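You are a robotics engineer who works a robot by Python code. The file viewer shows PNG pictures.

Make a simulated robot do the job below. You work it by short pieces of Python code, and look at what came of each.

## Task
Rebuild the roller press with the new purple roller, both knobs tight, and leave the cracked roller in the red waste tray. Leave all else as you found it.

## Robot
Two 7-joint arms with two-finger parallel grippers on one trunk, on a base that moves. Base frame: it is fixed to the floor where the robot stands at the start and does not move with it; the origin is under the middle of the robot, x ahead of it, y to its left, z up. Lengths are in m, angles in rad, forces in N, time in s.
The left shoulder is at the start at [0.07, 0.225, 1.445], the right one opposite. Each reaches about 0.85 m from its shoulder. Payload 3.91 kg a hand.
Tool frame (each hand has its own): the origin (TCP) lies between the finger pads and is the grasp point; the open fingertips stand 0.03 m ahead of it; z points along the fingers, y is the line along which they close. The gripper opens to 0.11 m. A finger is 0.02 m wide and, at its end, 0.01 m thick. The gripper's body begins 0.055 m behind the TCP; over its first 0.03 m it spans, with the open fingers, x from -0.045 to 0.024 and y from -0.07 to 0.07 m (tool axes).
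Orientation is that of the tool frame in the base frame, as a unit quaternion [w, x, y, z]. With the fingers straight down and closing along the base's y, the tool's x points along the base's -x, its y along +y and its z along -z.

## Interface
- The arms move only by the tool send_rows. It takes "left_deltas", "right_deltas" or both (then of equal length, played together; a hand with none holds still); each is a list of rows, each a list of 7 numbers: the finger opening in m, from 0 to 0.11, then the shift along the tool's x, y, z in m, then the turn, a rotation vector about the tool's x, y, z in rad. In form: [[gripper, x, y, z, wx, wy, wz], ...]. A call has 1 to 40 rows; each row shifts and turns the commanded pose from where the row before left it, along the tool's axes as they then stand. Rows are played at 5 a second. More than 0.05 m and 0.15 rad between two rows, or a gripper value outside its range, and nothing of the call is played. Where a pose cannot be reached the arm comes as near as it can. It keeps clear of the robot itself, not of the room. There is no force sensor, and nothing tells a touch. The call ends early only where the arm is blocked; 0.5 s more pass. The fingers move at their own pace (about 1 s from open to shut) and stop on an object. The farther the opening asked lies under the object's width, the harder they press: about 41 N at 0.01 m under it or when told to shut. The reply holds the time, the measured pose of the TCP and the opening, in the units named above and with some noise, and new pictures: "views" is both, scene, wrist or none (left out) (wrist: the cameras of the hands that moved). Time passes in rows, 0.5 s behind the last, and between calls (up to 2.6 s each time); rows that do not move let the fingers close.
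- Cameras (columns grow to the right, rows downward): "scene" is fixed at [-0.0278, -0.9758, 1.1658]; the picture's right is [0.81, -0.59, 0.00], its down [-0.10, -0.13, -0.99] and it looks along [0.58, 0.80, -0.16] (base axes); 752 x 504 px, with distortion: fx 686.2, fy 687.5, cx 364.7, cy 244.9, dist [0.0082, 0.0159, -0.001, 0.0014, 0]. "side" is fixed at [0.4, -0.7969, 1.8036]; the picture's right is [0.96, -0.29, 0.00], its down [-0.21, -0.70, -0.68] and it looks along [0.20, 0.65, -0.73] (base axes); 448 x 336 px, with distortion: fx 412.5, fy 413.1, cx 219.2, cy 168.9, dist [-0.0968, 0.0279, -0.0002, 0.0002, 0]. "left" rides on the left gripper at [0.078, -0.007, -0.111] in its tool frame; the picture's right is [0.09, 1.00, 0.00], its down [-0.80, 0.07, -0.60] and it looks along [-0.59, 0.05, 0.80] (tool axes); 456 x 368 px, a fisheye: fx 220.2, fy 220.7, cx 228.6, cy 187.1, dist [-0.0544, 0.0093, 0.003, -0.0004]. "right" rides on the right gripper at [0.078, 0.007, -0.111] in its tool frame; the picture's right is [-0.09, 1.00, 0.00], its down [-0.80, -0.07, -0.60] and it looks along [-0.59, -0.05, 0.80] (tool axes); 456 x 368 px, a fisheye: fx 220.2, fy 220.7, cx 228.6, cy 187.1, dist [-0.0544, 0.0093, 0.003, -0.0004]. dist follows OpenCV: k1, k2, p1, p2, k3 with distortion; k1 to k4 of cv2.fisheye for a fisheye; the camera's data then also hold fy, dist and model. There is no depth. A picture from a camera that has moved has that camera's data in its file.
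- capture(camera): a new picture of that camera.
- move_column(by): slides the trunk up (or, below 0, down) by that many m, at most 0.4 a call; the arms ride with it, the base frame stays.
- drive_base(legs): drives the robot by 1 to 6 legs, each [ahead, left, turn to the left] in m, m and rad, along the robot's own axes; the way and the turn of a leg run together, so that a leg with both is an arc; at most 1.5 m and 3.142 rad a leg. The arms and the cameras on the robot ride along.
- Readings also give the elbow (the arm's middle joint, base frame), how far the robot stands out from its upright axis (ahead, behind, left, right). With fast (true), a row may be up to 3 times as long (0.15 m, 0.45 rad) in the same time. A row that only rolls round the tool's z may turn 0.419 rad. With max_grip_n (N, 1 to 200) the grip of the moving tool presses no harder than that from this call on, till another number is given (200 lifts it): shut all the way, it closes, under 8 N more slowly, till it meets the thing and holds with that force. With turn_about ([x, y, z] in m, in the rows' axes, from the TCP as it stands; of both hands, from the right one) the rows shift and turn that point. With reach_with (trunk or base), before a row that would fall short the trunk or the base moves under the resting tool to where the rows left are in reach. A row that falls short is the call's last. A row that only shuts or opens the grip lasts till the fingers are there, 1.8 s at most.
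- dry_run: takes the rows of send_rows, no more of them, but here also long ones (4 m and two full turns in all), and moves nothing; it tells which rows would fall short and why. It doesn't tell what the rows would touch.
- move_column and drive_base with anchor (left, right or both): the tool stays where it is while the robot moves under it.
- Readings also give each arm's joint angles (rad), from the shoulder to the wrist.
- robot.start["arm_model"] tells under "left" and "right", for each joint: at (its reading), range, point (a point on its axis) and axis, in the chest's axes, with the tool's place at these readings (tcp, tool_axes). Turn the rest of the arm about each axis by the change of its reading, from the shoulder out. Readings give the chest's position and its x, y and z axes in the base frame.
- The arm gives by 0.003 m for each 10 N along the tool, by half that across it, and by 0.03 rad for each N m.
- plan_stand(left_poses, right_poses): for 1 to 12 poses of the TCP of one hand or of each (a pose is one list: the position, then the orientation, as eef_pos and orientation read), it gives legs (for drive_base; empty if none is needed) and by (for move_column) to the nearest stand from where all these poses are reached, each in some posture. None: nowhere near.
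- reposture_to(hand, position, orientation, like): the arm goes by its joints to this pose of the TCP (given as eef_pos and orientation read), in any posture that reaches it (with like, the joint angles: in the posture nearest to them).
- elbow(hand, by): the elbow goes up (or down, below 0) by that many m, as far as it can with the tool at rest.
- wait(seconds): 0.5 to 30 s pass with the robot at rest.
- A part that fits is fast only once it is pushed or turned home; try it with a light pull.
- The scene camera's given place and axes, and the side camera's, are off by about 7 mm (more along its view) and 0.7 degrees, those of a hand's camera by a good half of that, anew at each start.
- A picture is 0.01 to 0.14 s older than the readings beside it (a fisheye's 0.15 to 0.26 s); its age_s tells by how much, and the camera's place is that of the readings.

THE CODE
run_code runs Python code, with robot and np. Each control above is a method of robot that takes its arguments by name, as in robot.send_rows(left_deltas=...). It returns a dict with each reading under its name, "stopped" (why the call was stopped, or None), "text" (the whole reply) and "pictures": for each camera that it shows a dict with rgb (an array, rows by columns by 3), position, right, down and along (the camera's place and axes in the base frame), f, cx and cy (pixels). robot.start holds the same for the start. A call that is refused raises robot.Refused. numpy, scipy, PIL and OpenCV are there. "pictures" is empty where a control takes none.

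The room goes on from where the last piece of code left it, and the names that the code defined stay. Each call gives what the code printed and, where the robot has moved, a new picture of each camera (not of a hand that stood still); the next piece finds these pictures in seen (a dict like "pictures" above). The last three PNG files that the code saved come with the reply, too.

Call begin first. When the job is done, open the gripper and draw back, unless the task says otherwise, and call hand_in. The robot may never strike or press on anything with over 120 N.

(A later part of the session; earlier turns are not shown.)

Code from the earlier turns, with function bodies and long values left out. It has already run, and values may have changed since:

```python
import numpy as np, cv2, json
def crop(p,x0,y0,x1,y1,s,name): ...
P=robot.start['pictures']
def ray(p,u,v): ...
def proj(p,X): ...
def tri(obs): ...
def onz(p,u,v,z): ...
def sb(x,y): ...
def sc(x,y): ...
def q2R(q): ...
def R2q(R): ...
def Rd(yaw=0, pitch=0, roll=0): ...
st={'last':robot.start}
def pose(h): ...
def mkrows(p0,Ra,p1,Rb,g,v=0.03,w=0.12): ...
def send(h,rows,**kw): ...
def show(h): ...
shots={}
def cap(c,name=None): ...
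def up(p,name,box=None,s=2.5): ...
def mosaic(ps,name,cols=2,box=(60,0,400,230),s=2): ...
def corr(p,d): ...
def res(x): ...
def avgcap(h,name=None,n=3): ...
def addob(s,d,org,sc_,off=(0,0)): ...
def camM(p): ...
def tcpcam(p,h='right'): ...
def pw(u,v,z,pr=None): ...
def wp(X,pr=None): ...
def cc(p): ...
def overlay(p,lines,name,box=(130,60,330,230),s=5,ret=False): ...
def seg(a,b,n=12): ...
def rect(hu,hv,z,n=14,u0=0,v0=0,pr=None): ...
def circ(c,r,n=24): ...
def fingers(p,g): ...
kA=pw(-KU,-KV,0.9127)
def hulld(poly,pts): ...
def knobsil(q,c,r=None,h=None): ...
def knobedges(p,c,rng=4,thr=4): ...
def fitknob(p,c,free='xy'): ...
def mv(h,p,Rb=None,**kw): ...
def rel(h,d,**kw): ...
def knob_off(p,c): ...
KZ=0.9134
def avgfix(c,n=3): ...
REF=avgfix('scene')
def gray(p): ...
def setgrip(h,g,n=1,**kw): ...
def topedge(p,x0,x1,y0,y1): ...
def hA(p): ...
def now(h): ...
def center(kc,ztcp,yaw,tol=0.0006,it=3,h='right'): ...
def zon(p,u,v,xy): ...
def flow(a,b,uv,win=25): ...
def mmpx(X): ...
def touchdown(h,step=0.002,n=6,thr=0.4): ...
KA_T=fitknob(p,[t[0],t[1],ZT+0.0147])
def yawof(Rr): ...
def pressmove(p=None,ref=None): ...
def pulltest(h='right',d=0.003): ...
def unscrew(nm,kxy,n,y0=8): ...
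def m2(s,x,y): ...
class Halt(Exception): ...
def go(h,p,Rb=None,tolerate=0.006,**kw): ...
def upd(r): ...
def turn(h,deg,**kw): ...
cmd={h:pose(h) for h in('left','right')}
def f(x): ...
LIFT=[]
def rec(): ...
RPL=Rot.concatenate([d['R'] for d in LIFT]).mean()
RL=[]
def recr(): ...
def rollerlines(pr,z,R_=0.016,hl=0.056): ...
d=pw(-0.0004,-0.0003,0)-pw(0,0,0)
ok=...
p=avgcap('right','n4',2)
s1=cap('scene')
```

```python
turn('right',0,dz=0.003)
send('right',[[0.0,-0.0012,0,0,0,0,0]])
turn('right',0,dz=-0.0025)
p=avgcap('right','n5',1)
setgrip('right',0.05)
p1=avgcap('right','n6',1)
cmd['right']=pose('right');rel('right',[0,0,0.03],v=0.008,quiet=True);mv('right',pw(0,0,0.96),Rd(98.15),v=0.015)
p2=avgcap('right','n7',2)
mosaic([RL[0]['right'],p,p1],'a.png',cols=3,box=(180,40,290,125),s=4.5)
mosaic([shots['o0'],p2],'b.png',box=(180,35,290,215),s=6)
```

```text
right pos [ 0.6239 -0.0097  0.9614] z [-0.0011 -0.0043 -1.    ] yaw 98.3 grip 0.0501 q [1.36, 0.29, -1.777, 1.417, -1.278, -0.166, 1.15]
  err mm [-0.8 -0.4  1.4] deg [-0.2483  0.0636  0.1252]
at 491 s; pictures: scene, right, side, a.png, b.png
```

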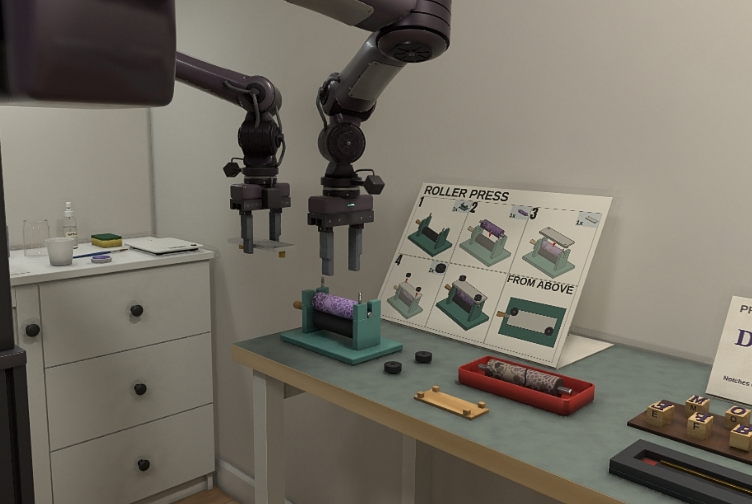

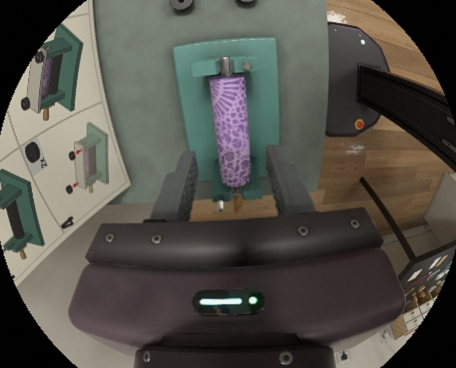

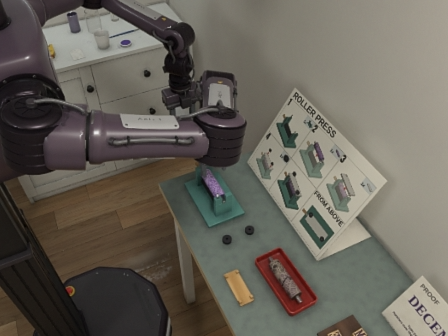

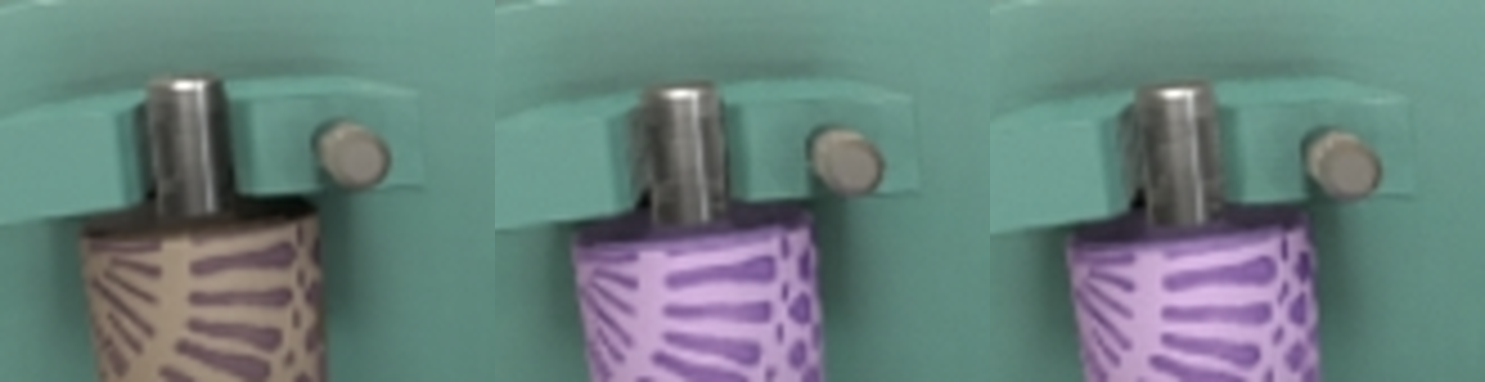

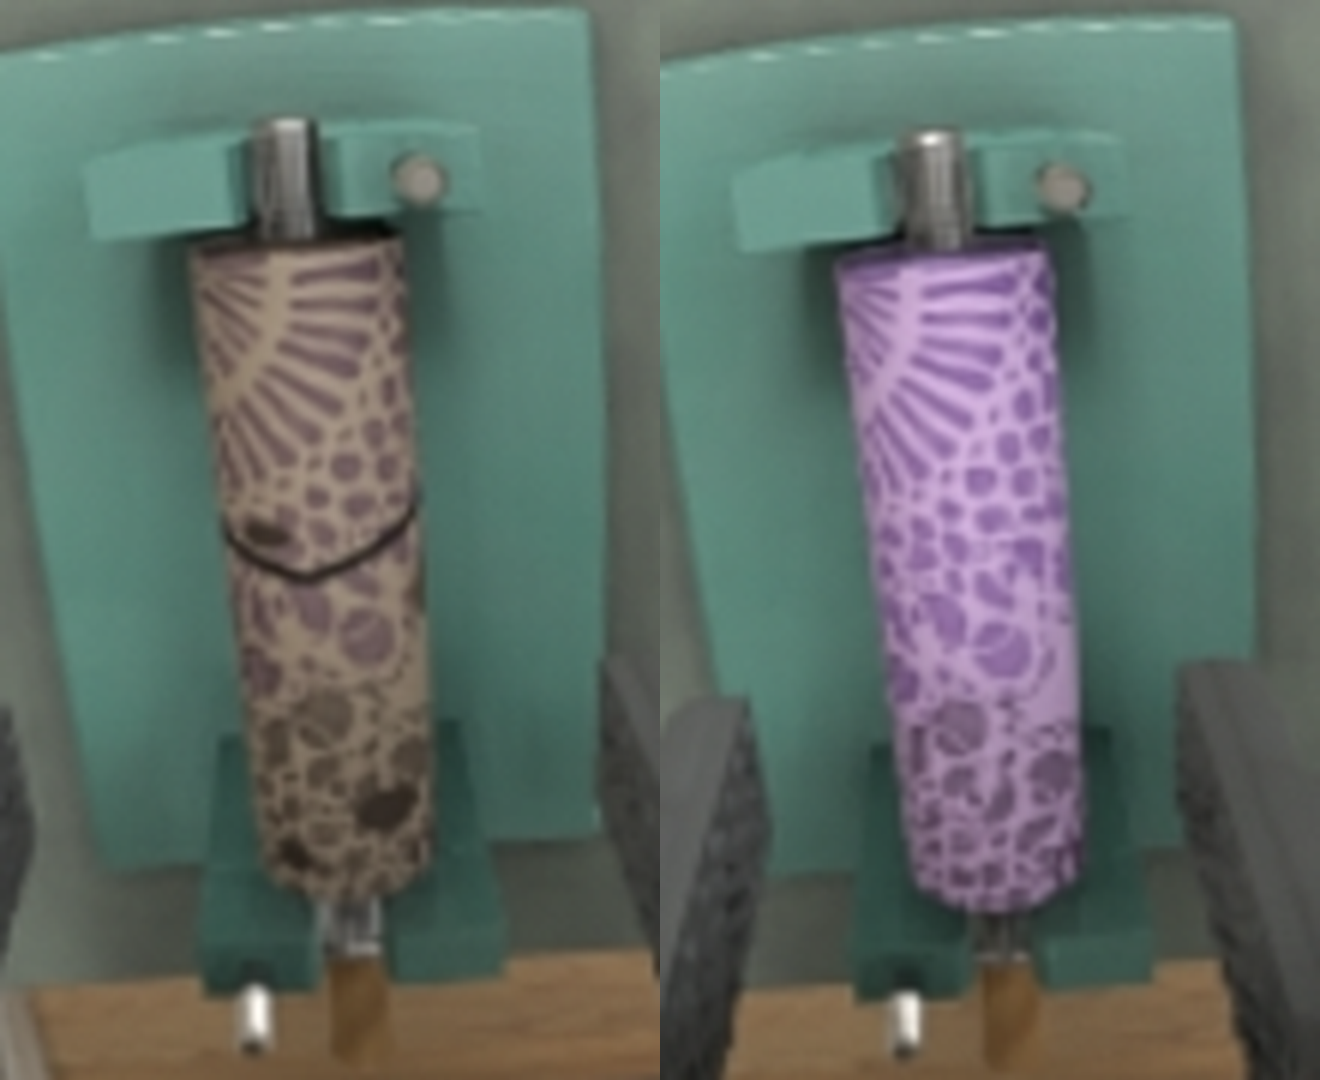

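```python
mv('right',[0.64,-0.17,0.96],Rd(98,20),g=0.07,v=0.02)
mv('right',[0.6463,-0.1659,0.9054],Rd(98,38),v=0.02)
T7=LIFT[-1]['t']
mv('left',T7+[0,0,0.03],RPL,v=0.015)
cmd['left']=now('left')[1:]
mv('left',T7+[0,0,0.003],RPL,v=0.007)
d=rec();print(d['t']-T7,np.degrees((d['R']*RPL.inv()).as_rotvec()))
mosaic([LIFT[-1]['left'],d['left']],'a.png',box=(165,20,305,135),s=5)
mosaic([LIFT[-1]['right'],d['right']],'b.png',box=(195,150,280,230),s=8)
mosaic([LIFT[-1]['scene'],d['scene']],'c.png',box=(290,255,390,345),s=7)
```

```text
right pos [ 0.6391 -0.1702  0.9611] z [-0.0429  0.3376 -0.9403] yaw 97.9 grip 0.0701 q [1.285, 0.963, -1.738, 1.682, -0.953, 0.052, 0.703]
  err mm [-0.9 -0.2  1.1] deg [-0.0708 -0.2391 -0.1383]
right pos [ 0.6456 -0.1652  0.9067] z [-0.0831  0.6084 -0.7892] yaw 98.0 grip 0.0701 q [1.082, 0.946, -1.717, 1.442, -0.674, 0.374, 0.506]
  err mm [-0.7  0.7  1.3] deg [-0.0893 -0.1881  0.0015]
left pos [ 0.6245 -0.009   0.9689] z [ 0.  0. -1.] yaw -81.4 grip 0.0512 q [1.36, 0.033, -1.751, 1.216, -1.319, -0.138, 1.168]
  err mm [0.4641 0.6988 1.3631] deg [-0.0309  0.0883 -0.0028]
left pos [ 0.6238 -0.0093  0.9404] z [ 0.  0. -1.] yaw -81.4 grip 0.0512 q [1.311, 0.009, -1.784, 1.145, -1.265, -0.152, 1.124]
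  err mm [-0.2359  0.3988 -0.1369] deg [-0.0309  0.0883 -0.0028]
[0.0001 0.0004 0.0028] [-0.0322  0.0531 -0.0034]
at 502 s; pictures: scene, right, left, side, a.png, b.png, c.png
```

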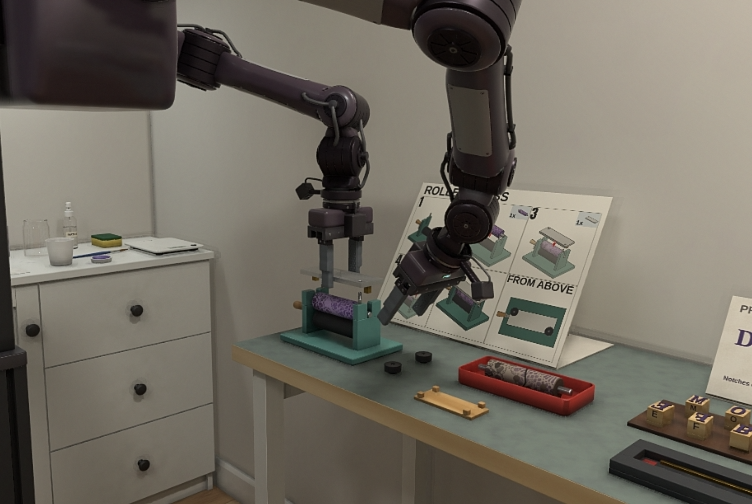

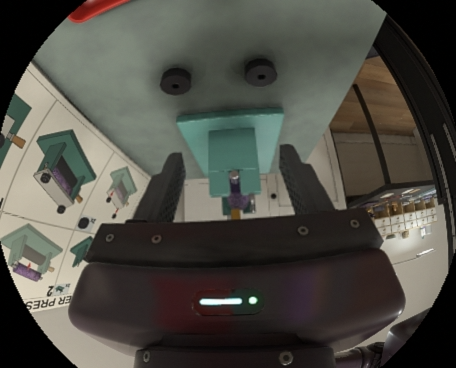

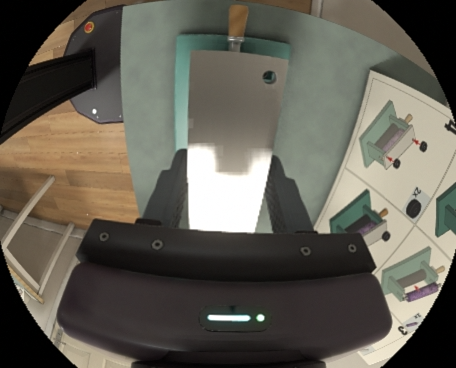

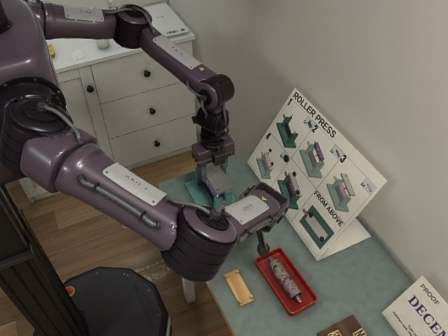

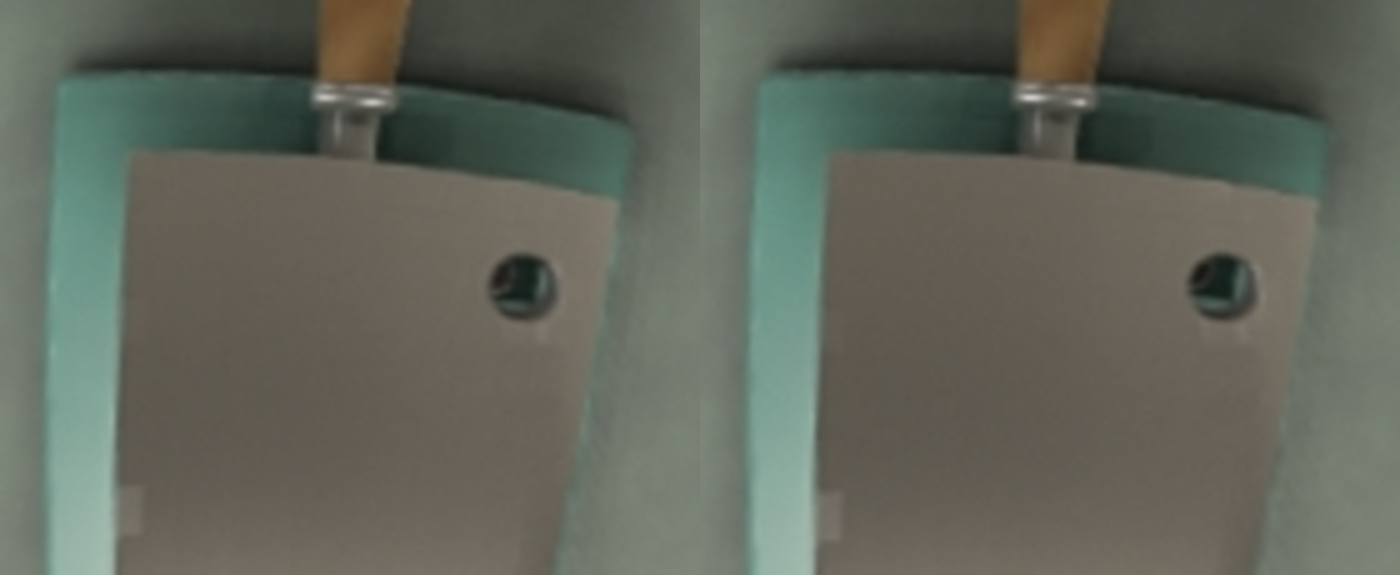

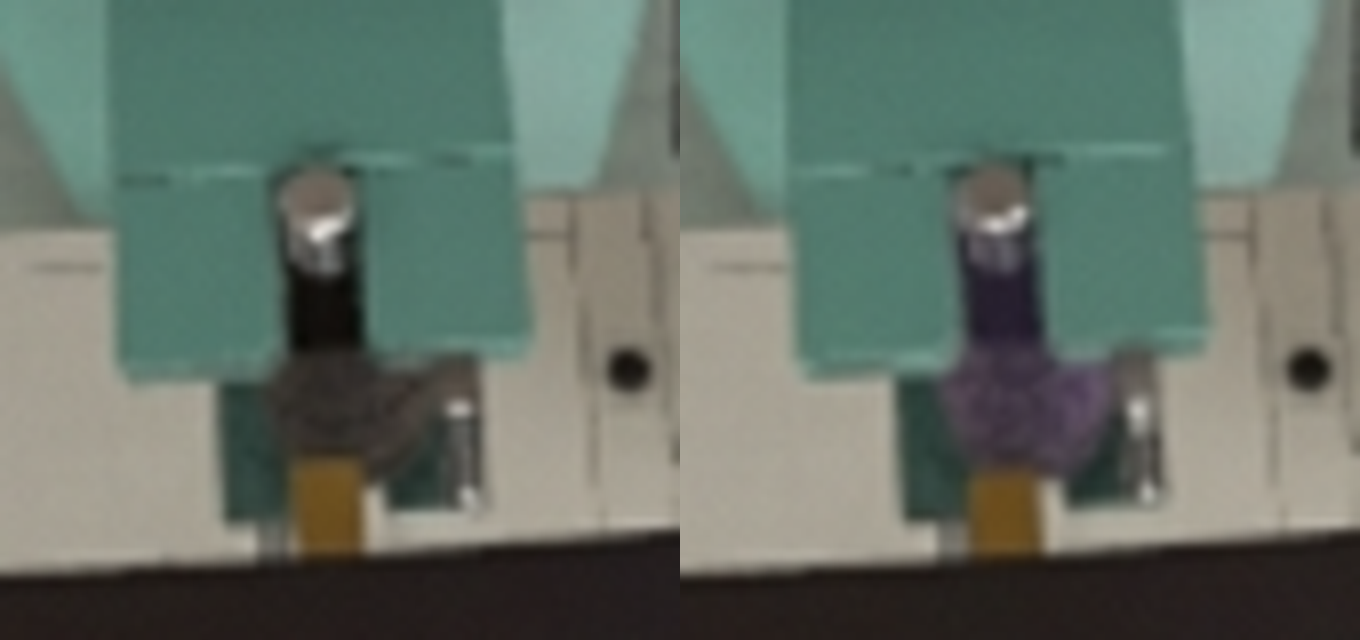

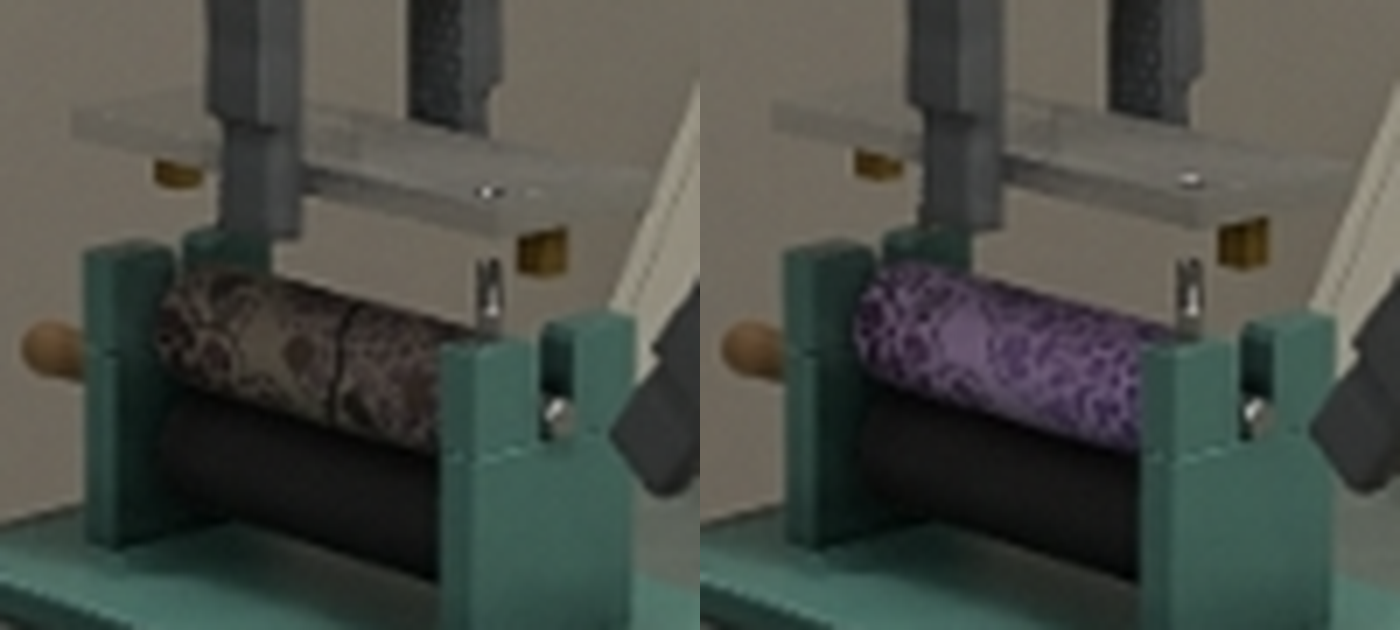

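```python
ok=touchdown('left',step=0.0025,n=14,thr=0.4);print(ok,pressmove())
d=rec();print(d['t']-LIFT[0]['t'],np.degrees((d['R']*RPL.inv()).as_rotvec()))
mosaic([LIFT[0]['left'],d['left']],'a.png',box=(165,20,305,135),s=5)
mosaic([LIFT[0]['right'],d['right']],'b.png',box=(195,150,280,230),s=8)
mosaic([LIFT[0]['scene'],d['scene']],'c.png',box=(290,255,390,345),s=7)
```

```text
sank 2.56 side -0.27 [ 0.6236 -0.0098  0.9382]
  sank 2.57 side 0.50 [ 0.6247 -0.0091  0.9348]
  sank 2.42 side -0.48 [ 0.6231 -0.0098  0.9328]
  sank 2.36 side -0.14 [ 0.6239 -0.0095  0.93  ]
  sank 2.53 side 0.81 [ 0.6247 -0.0098  0.927 ]
  sank 3.32 side -0.86 [ 0.6234 -0.0106  0.9241]
  sank 2.10 side -0.23 [ 0.6243 -0.0103  0.9215]
  sank 2.55 side 0.55 [ 0.6241 -0.0103  0.9186]
  sank 2.79 side -0.50 [ 0.6243 -0.0117  0.9171]
  sank 2.51 side -0.19 [ 0.6242 -0.0111  0.916 ]
  sank 2.13 side 0.28 [ 0.6237 -0.01    0.9128]
  sank 2.54 side -0.27 [ 0.6224 -0.0106  0.9107]
  sank 0.30 side 0.66 [ 0.6229 -0.0108  0.9104]
True [-0.11 -0.09 -0.25 -0.09  0.19 -0.23]
[-0.     -0.0003  0.001 ] [0.0527 0.0337 0.0276]
at 516 s; pictures: scene, left, side, a.png, b.png, c.png
```

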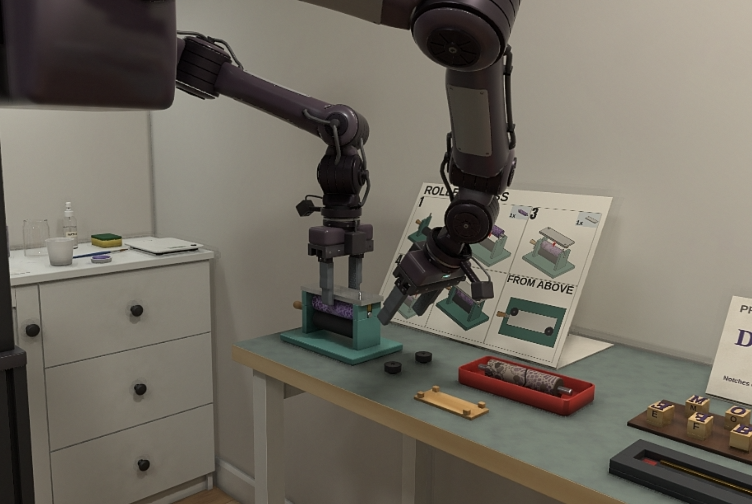

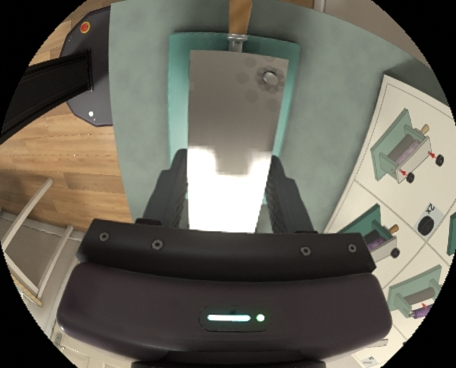

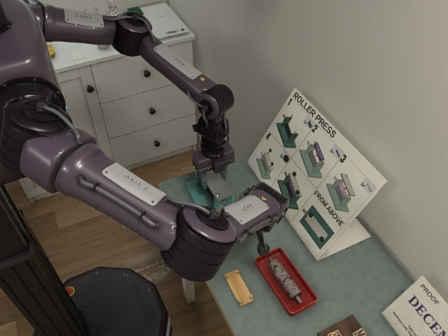

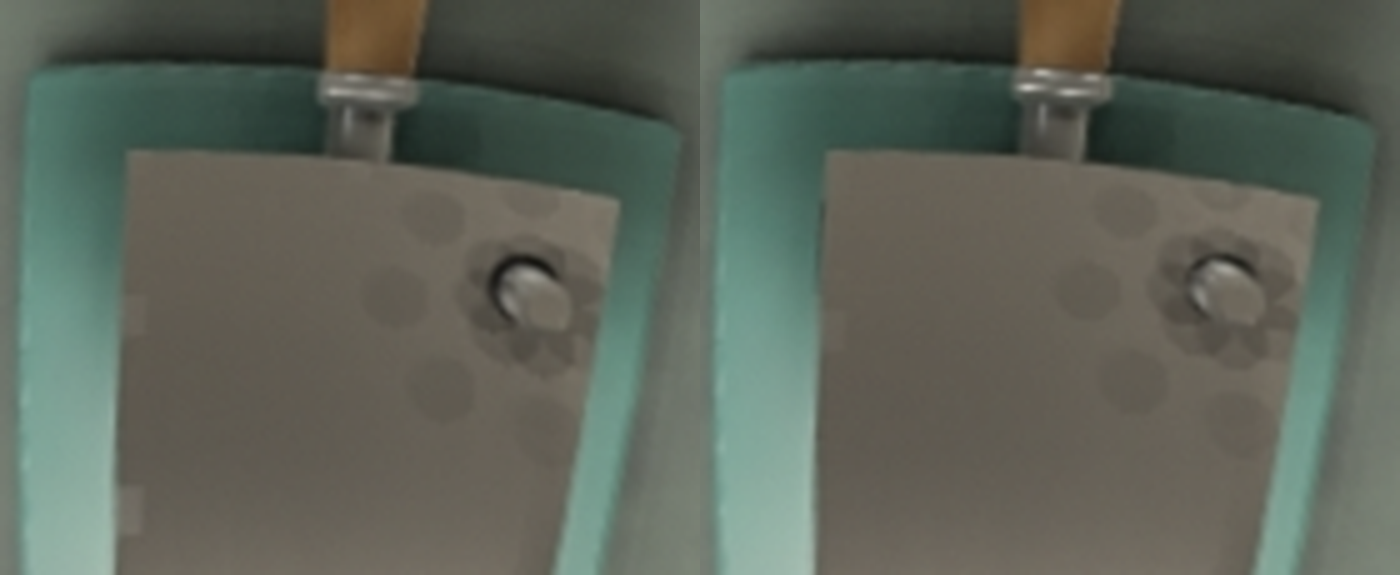

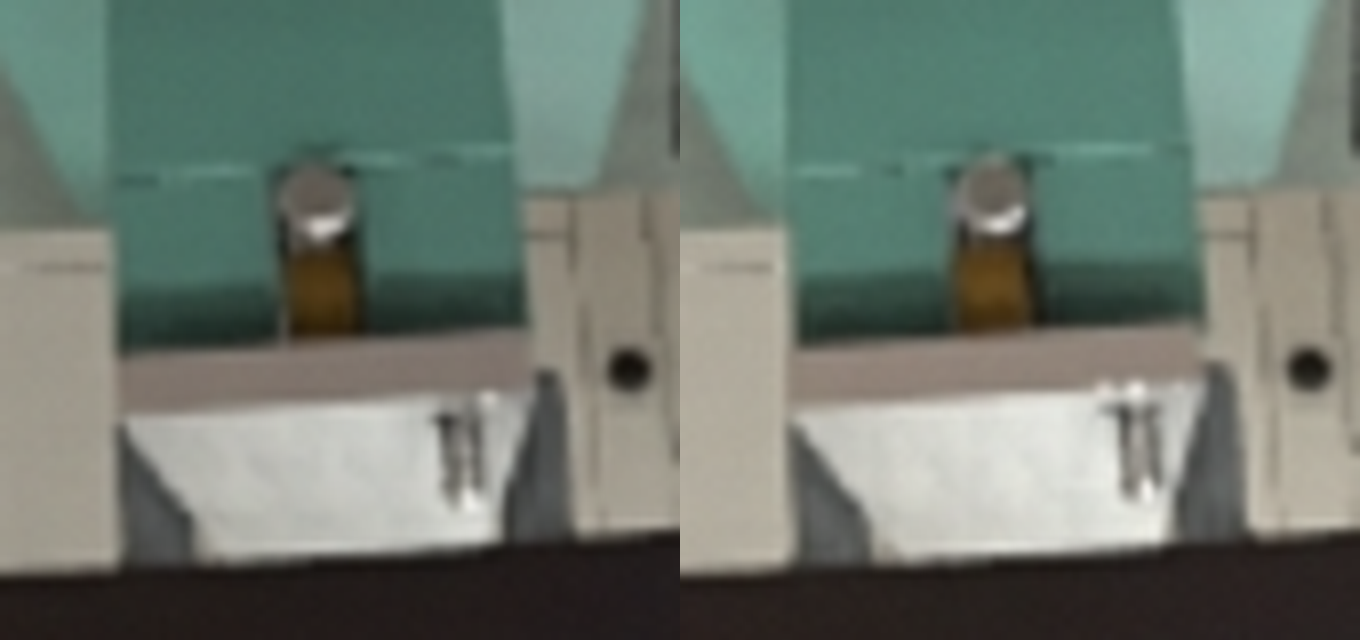

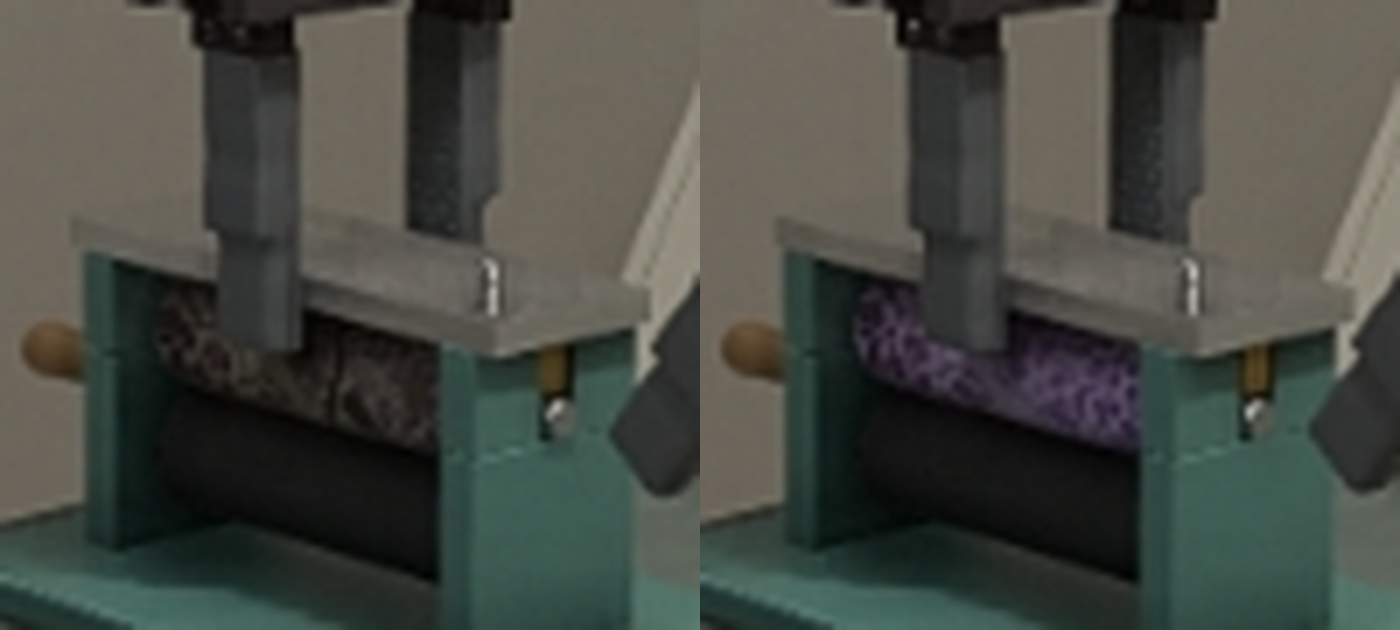

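```python
turn('left',0,dz=0.0012)
setgrip('left',0.075)
cmd['left']=pose('left');rel('left',[0,0,0.03],v=0.008,quiet=True);rel('left',[0,0,0.03],v=0.015,quiet=True)
mv('left',pw(0,0.22,0.965),Rd(-82),v=0.02)
mv('left',pw(0,0.21,0.93),Rd(-82,40),v=0.02)
mv('right',[0.63,-0.17,0.92],Rd(98.15,10),g=0.045,v=0.02)
ka=KA_T[0]
mv('right',[ka[0],ka[1],0.89],Rd(98.15),v=0.015)
mv('right',[ka[0],ka[1],0.852],Rd(98.15),v=0.01)
print(center(ka,0.852,98.15))
p=avgcap('right','pk',1);up(p,'a.png',(160,90,310,220),5)
```

```text
left pos [0.5944 0.2095 0.9655] z [-0.0013 -0.0015 -1.    ] yaw -81.9 grip 0.0751 q [1.381, 0.66, -1.782, 1.576, -1.241, -0.154, 0.88]
  err mm [0.8883 1.0219 0.5   ] deg [-0.0865  0.0752  0.1135]
left pos [0.595  0.1989 0.9296] z [ 0.0866 -0.6407 -0.7629] yaw -82.2 grip 0.0751 q [1.126, 0.892, -1.689, 1.442, -0.737, 0.408, 0.515]
  err mm [ 0.0707  0.3209 -0.4   ] deg [-0.2899  0.0653 -0.1804]
right pos [ 0.6302 -0.1688  0.9215] z [-0.0207  0.1737 -0.9846] yaw 98.0 grip 0.0446 q [1.274, 0.852, -1.808, 1.646, -0.99, -0.106, 0.771]
  err mm [0.2 1.2 1.5] deg [ 0.1021 -0.2081 -0.1082]
right pos [ 0.6164 -0.1652  0.891 ] z [ 0.01   -0.0007 -1.    ] yaw 97.9 grip 0.0446 q [1.244, 0.717, -1.855, 1.599, -1.066, -0.265, 0.88]
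  err mm [-0.2905  1.6391  1.    ] deg [-0.0405 -0.5715 -0.2847]
right pos [ 0.6172 -0.1661  0.8532] z [ 0.0041  0.0017 -1.    ] yaw 98.0 grip 0.0446 q [1.187, 0.663, -1.897, 1.489, -0.974, -0.26, 0.827]
  err mm [0.5095 0.7391 1.2   ] deg [ 0.0981 -0.2367 -0.1231]
[-0.5  0.3  0.6]
at 531 s; pictures: scene, right, left, side, a.png
```

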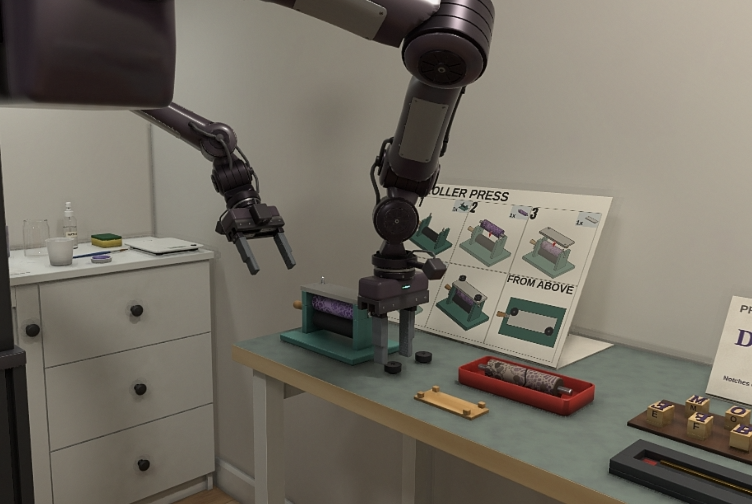

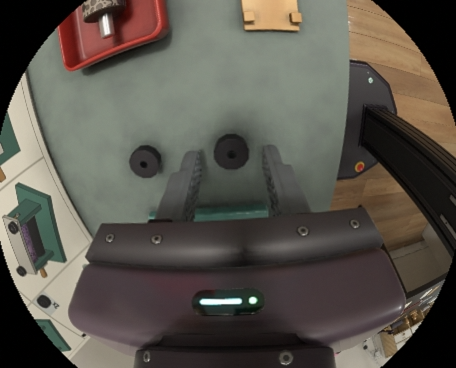

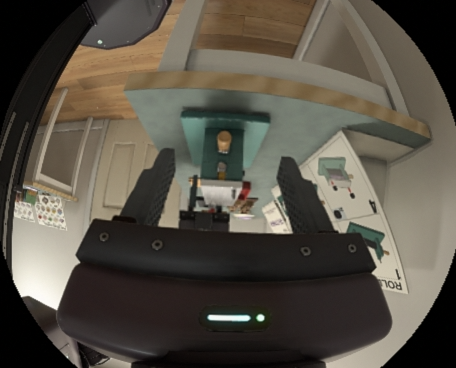

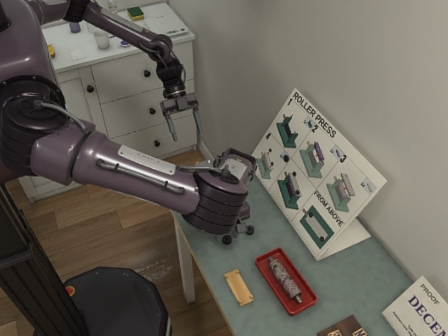

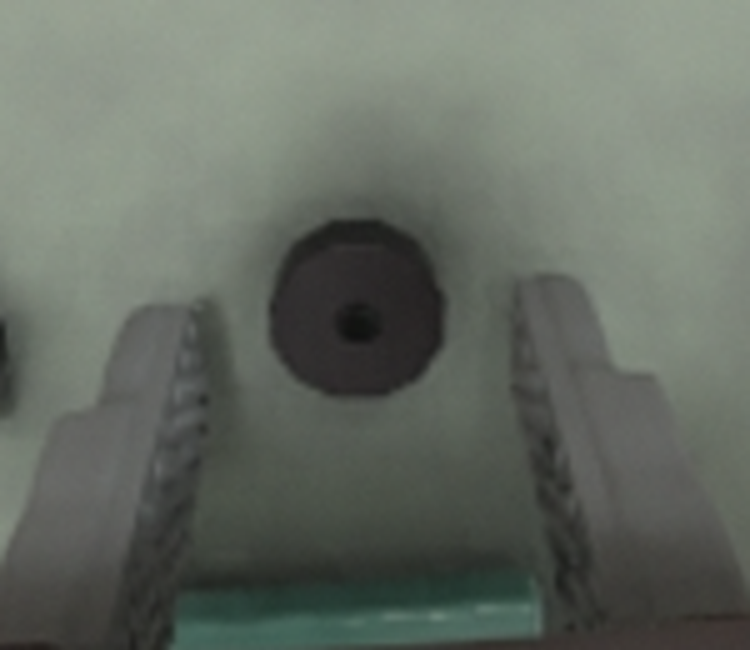

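```python
def inhand(p):
    t,Rr=tcpcam(p);k=fitknob(p,t+Rr.apply([0,0,0.019]));q=Rr.inv().apply(k[0]-t);return q,k[1:]
rel('right',[0,0,-0.0185],v=0.006,quiet=True)
print(center(ka,0.8337,98.15,tol=0.0005))
setgrip('right',0.034);setgrip('right',0.0,max_grip_n=45);show('right')
cmd['right']=pose('right');rel('right',[0,0,0.02],v=0.007,quiet=True)
p=avgcap('right','ih',2);print(inhand(p),'ref',inhand(shots['g5']),inhand(shots['g5B']))
mv('right',[ka[0],ka[1],0.972],Rd(98.15),v=0.02,quiet=True)
mv('right',[kA[0],kA[1],0.972],Rd(188.15),v=0.02)
p=avgcap('right','ov',2)
mosaic([shots['g5'],p],'a.png',box=(170,80,290,200),s=6)
```

```text
[ 0.4 -0.2  0.9]
right pos [ 0.6163 -0.1678  0.833 ] z [-0.0074  0.0037 -1.    ] yaw 98.0 grip 0.0262 q [1.147, 0.63, -1.902, 1.414, -0.942, -0.243, 0.792]
(array([-0.    ,  0.0005,  0.019 ]), (66, 0.16, 0.03)) ref (array([-0.0006,  0.0004,  0.019 ]), (69, 0.26, -0.15)) (array([0.0002, 0.0004, 0.019 ]), (67, 0.3, -0.22))
right pos [ 0.6152 -0.0773  0.9721] z [ 0.0043 -0.0037 -1.    ] yaw -171.9 grip 0.0262 q [1.529, 0.476, -1.972, 1.665, -1.155, -0.082, -0.367]
  err mm [-2.0421 -0.8647  0.1   ] deg [-0.2124 -0.245  -0.0033]
at 545 s; pictures: scene, right, side, a.png
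```

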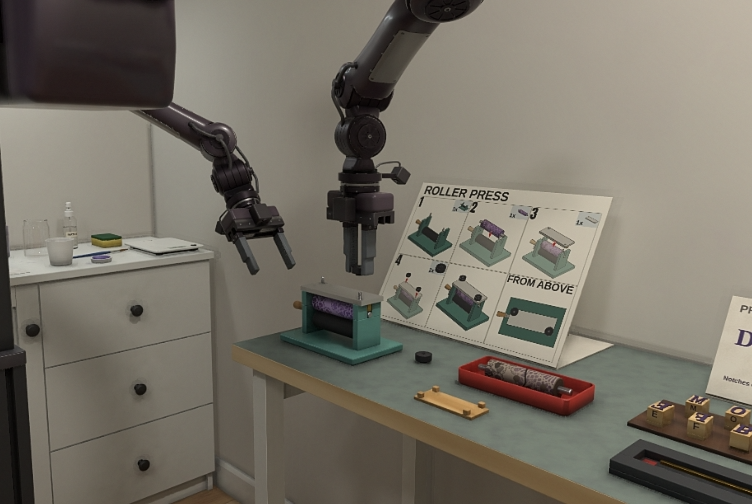

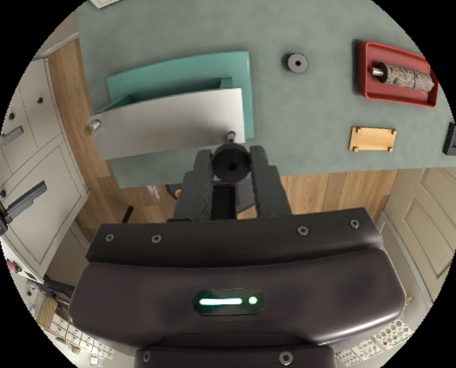

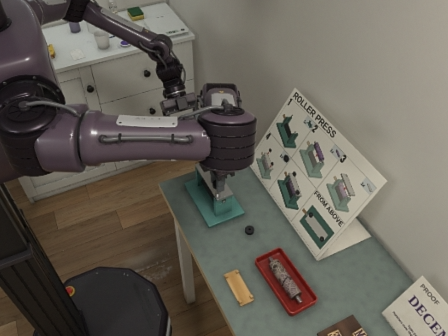

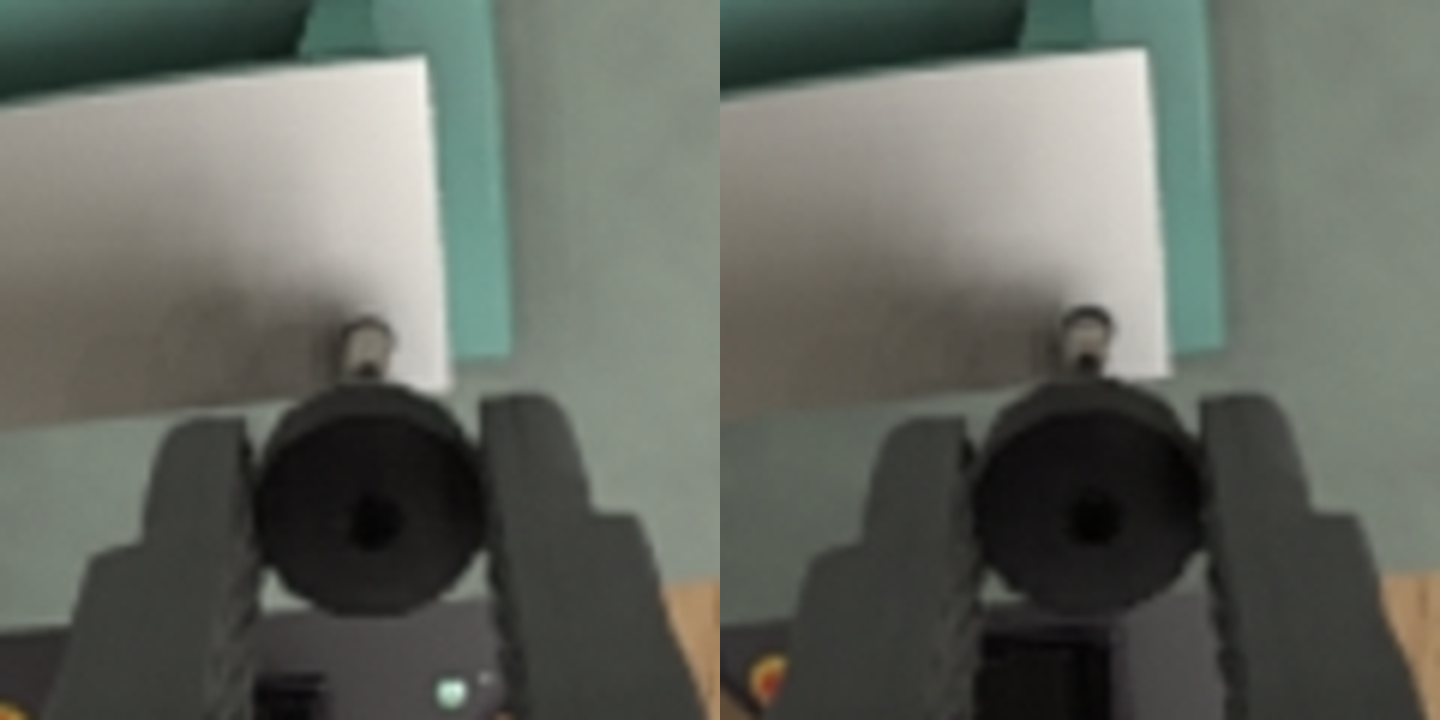

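```python
SA=np.array([0.6167,-0.0768])
cmd['right']=now('right')[1:]
mv('right',[SA[0],SA[1],0.955],Rd(188.15),v=0.006,quiet=True)
cmd['right']=now('right')[1:]
mv('right',[SA[0],SA[1],0.9485],Rd(188.15),v=0.004)
p=avgcap('right','ov2',2);print(tcpcam(p)[0])
s1=avgfix('scene',2);pl=avgcap('left',None,2)
overlay(p,[rect(.0257,.077,.8987),rect(.0583,.093,.813,30)],'a.png',box=(130,40,290,200),s=5)
up(s1,'b.png',(335,265,385,320),14)
uv=proj(cc(pl),[SA[0],SA[1],0.912])[0].astype(int);up(pl,'c.png',(uv[0]-25,uv[1]-22,uv[0]+35,uv[1]+25),14)
```

```text
right pos [ 0.6159 -0.0778  0.9492] z [-0.0004  0.006  -1.    ] yaw -171.7 grip 0.0262 q [1.484, 0.471, -1.991, 1.621, -1.105, -0.101, -0.401]
  err mm [-0.8 -1.   0.7] deg [0.343  0.0244 0.1111]
[ 0.6174 -0.0778  0.949 ]
at 551 s; pictures: scene, right, side, a.png, b.png, c.png
```

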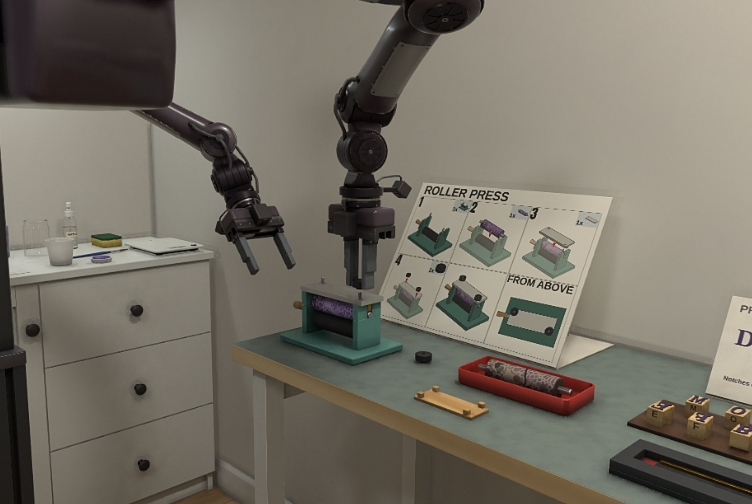

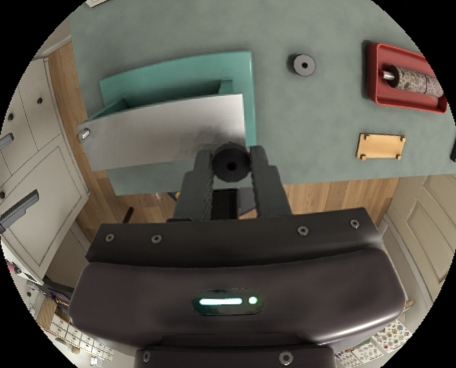

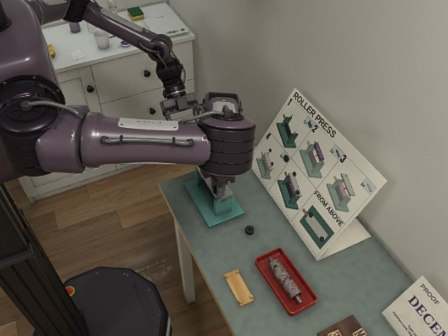

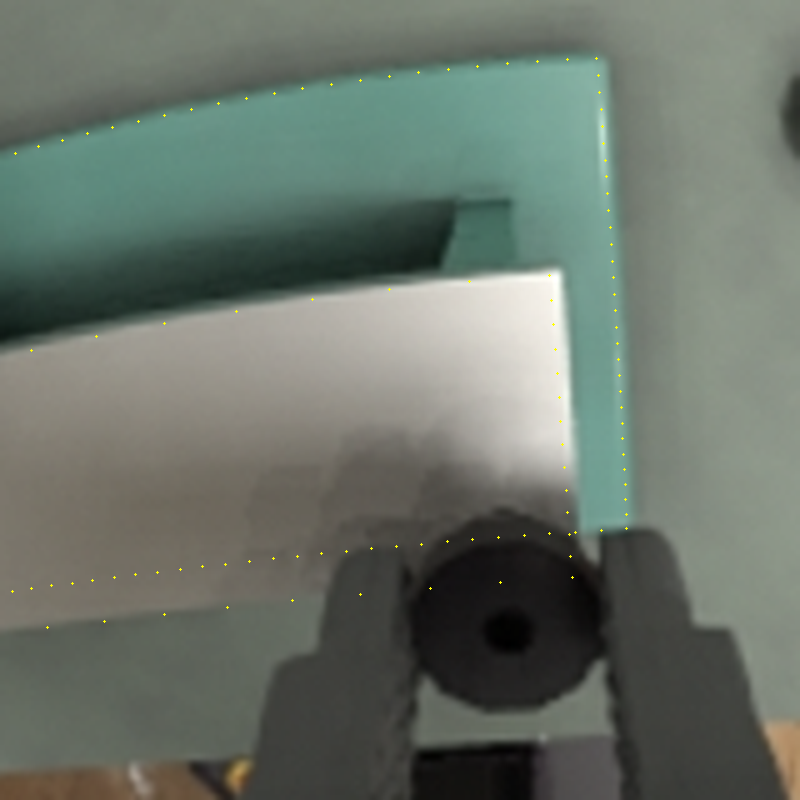

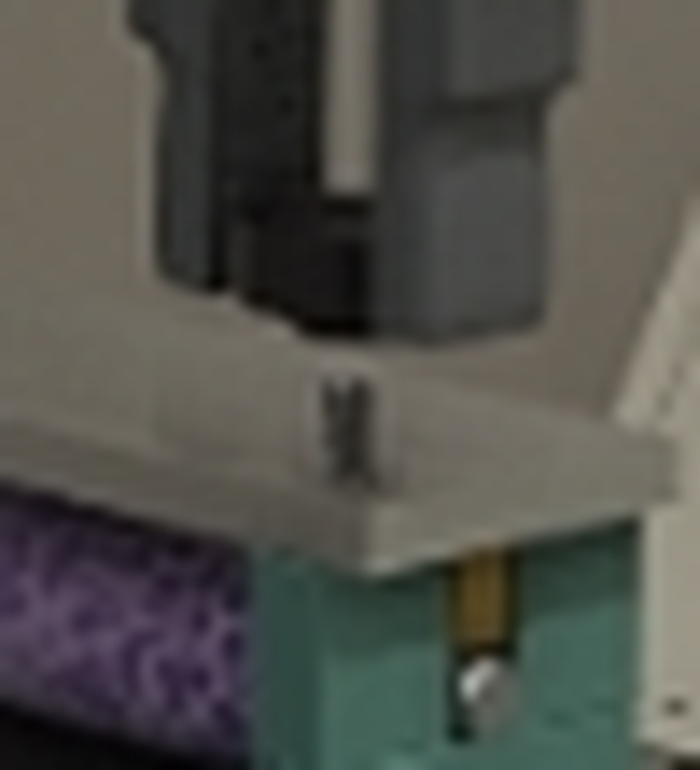

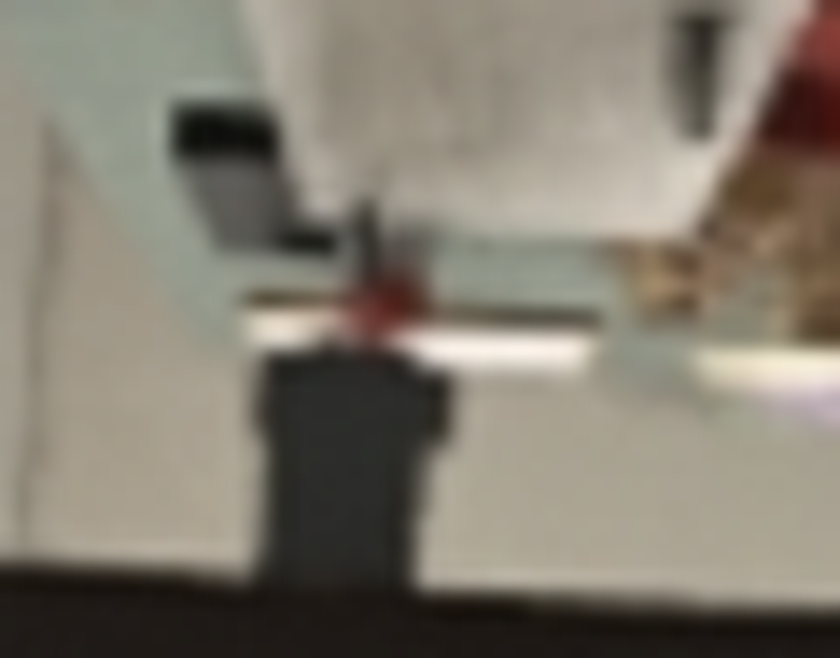

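```python
ok=touchdown('right',step=0.002,n=9,thr=0.4);print(ok,pressmove())
p=avgcap('right','on',2);print(tcpcam(p)[0],inhand(p))
s1=avgfix('scene',2);up(s1,'b.png',(335,265,385,320),14)
```

```text
sank 2.08 side -0.44 [ 0.6163 -0.0774  0.9479]
  sank 1.70 side 0.18 [ 0.6157 -0.076   0.9446]
  sank 2.45 side -0.37 [ 0.6157 -0.078   0.9431]
  sank 1.72 side 0.35 [ 0.6152 -0.077   0.9411]
  sank 1.77 side 0.14 [ 0.617  -0.0784  0.9396]
  sank 2.72 side 0.37 [ 0.6162 -0.0769  0.9366]
  sank 1.13 side -0.60 [ 0.616  -0.0768  0.9354]
  sank 0.00 side 0.02 [ 0.616  -0.0767  0.9353]
True [-0.18  0.07 -0.13 -0.08 -0.17  0.06]
[ 0.6177 -0.0775  0.9356] (array([0.    , 0.0004, 0.019 ]), (66, 0.2, -0.03))
at 560 s; pictures: scene, right, side, b.png
```

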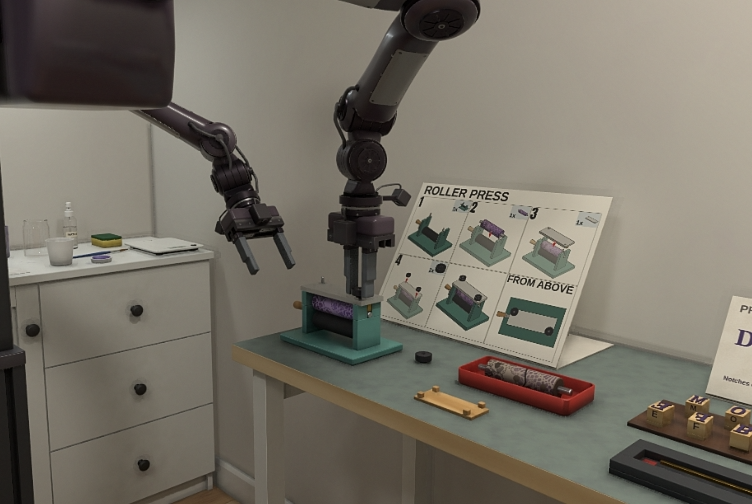

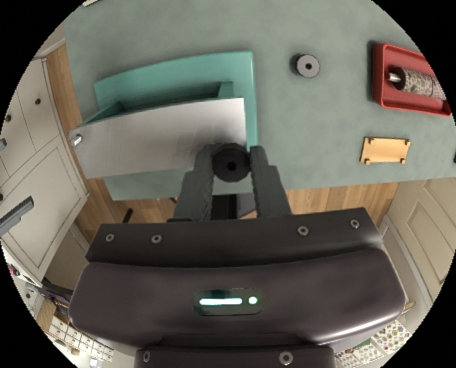

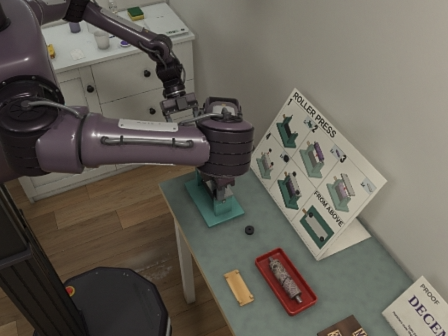

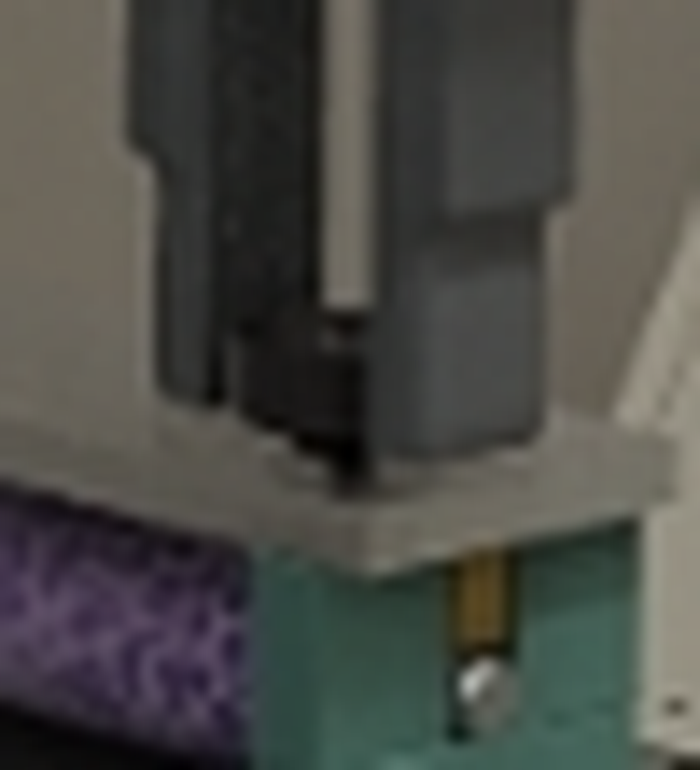

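```python
def hA(p): return (topedge(P['scene'],358,362,276,298)-topedge(p,358,362,276,298))*1.64
turn('right',0,dz=0.001)
turn('right',-180,dz=-0.0005,step=0.15);YAW=[8];IN={'A':0.5};show('right')
turn('right',0,dz=0.0015);print('pull',pulltest());turn('right',0,dz=-0.003)
setgrip('right',0.045);s1=avgfix('scene',2);print('height',hA(s1),pressmove(s1))
def screw(nm,kxy,hf,n,h0):
    h=h0
    for i in range(n):
        z=h/1000
        turn('right',188-YAW[0],step=0.3);YAW[0]=188
        d=center([kxy[0],kxy[1],KZ+z],0.932+z,188)
        if d is None: return 'bad'
        setgrip('right',0.0)
        turn('right',-180,dz=-0.0007,step=0.2);IN[nm]+=.5;YAW[0]-=180
        w=st['last']['right_grip_width'];y=yawof(pose('right')[1])
        setgrip('right',0.045);s1=avgfix('scene',2);h=hf(s1)
        print(IN[nm],d,w,'yaw %.1f height %.2f'%(y,h),pressmove(s1))
        if h<0.9: break
    return h
print(screw('A',kA,hA,3,hA(s1)))
s1=avgfix('scene',2);mosaic([REF,s1],'b.png',box=(335,265,385,320),s=14)
```

```text
right pos [ 0.6163 -0.0767  0.9356] z [ 0.0019  0.0021 -1.    ] yaw 7.9 grip 0.0256 q [1.194, 0.517, -1.63, 1.539, -1.299, -0.323, 2.59]
pull 0.02384960432173296
height 3.642772229724107 [-0.16  0.07 -0.13 -0.09 -0.18  0.05]
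1.0 [ 0.5 -0.4 -0.1] 0.0258 yaw 7.7 height 3.07 [-0.15  0.05 -0.12 -0.09 -0.19  0.04]
1.5 [ 0.   0.1 -1. ] 0.0256 yaw 7.8 height 2.50 [-0.13  0.03 -0.11 -0.08 -0.17  0.05]
2.0 [0.1 0.2 0.2] 0.0249 yaw 7.6 height 1.99 [-0.14  0.05 -0.12 -0.07 -0.19  0.05]
1.989234730942046
at 601 s; pictures: scene, right, side, b.png
```

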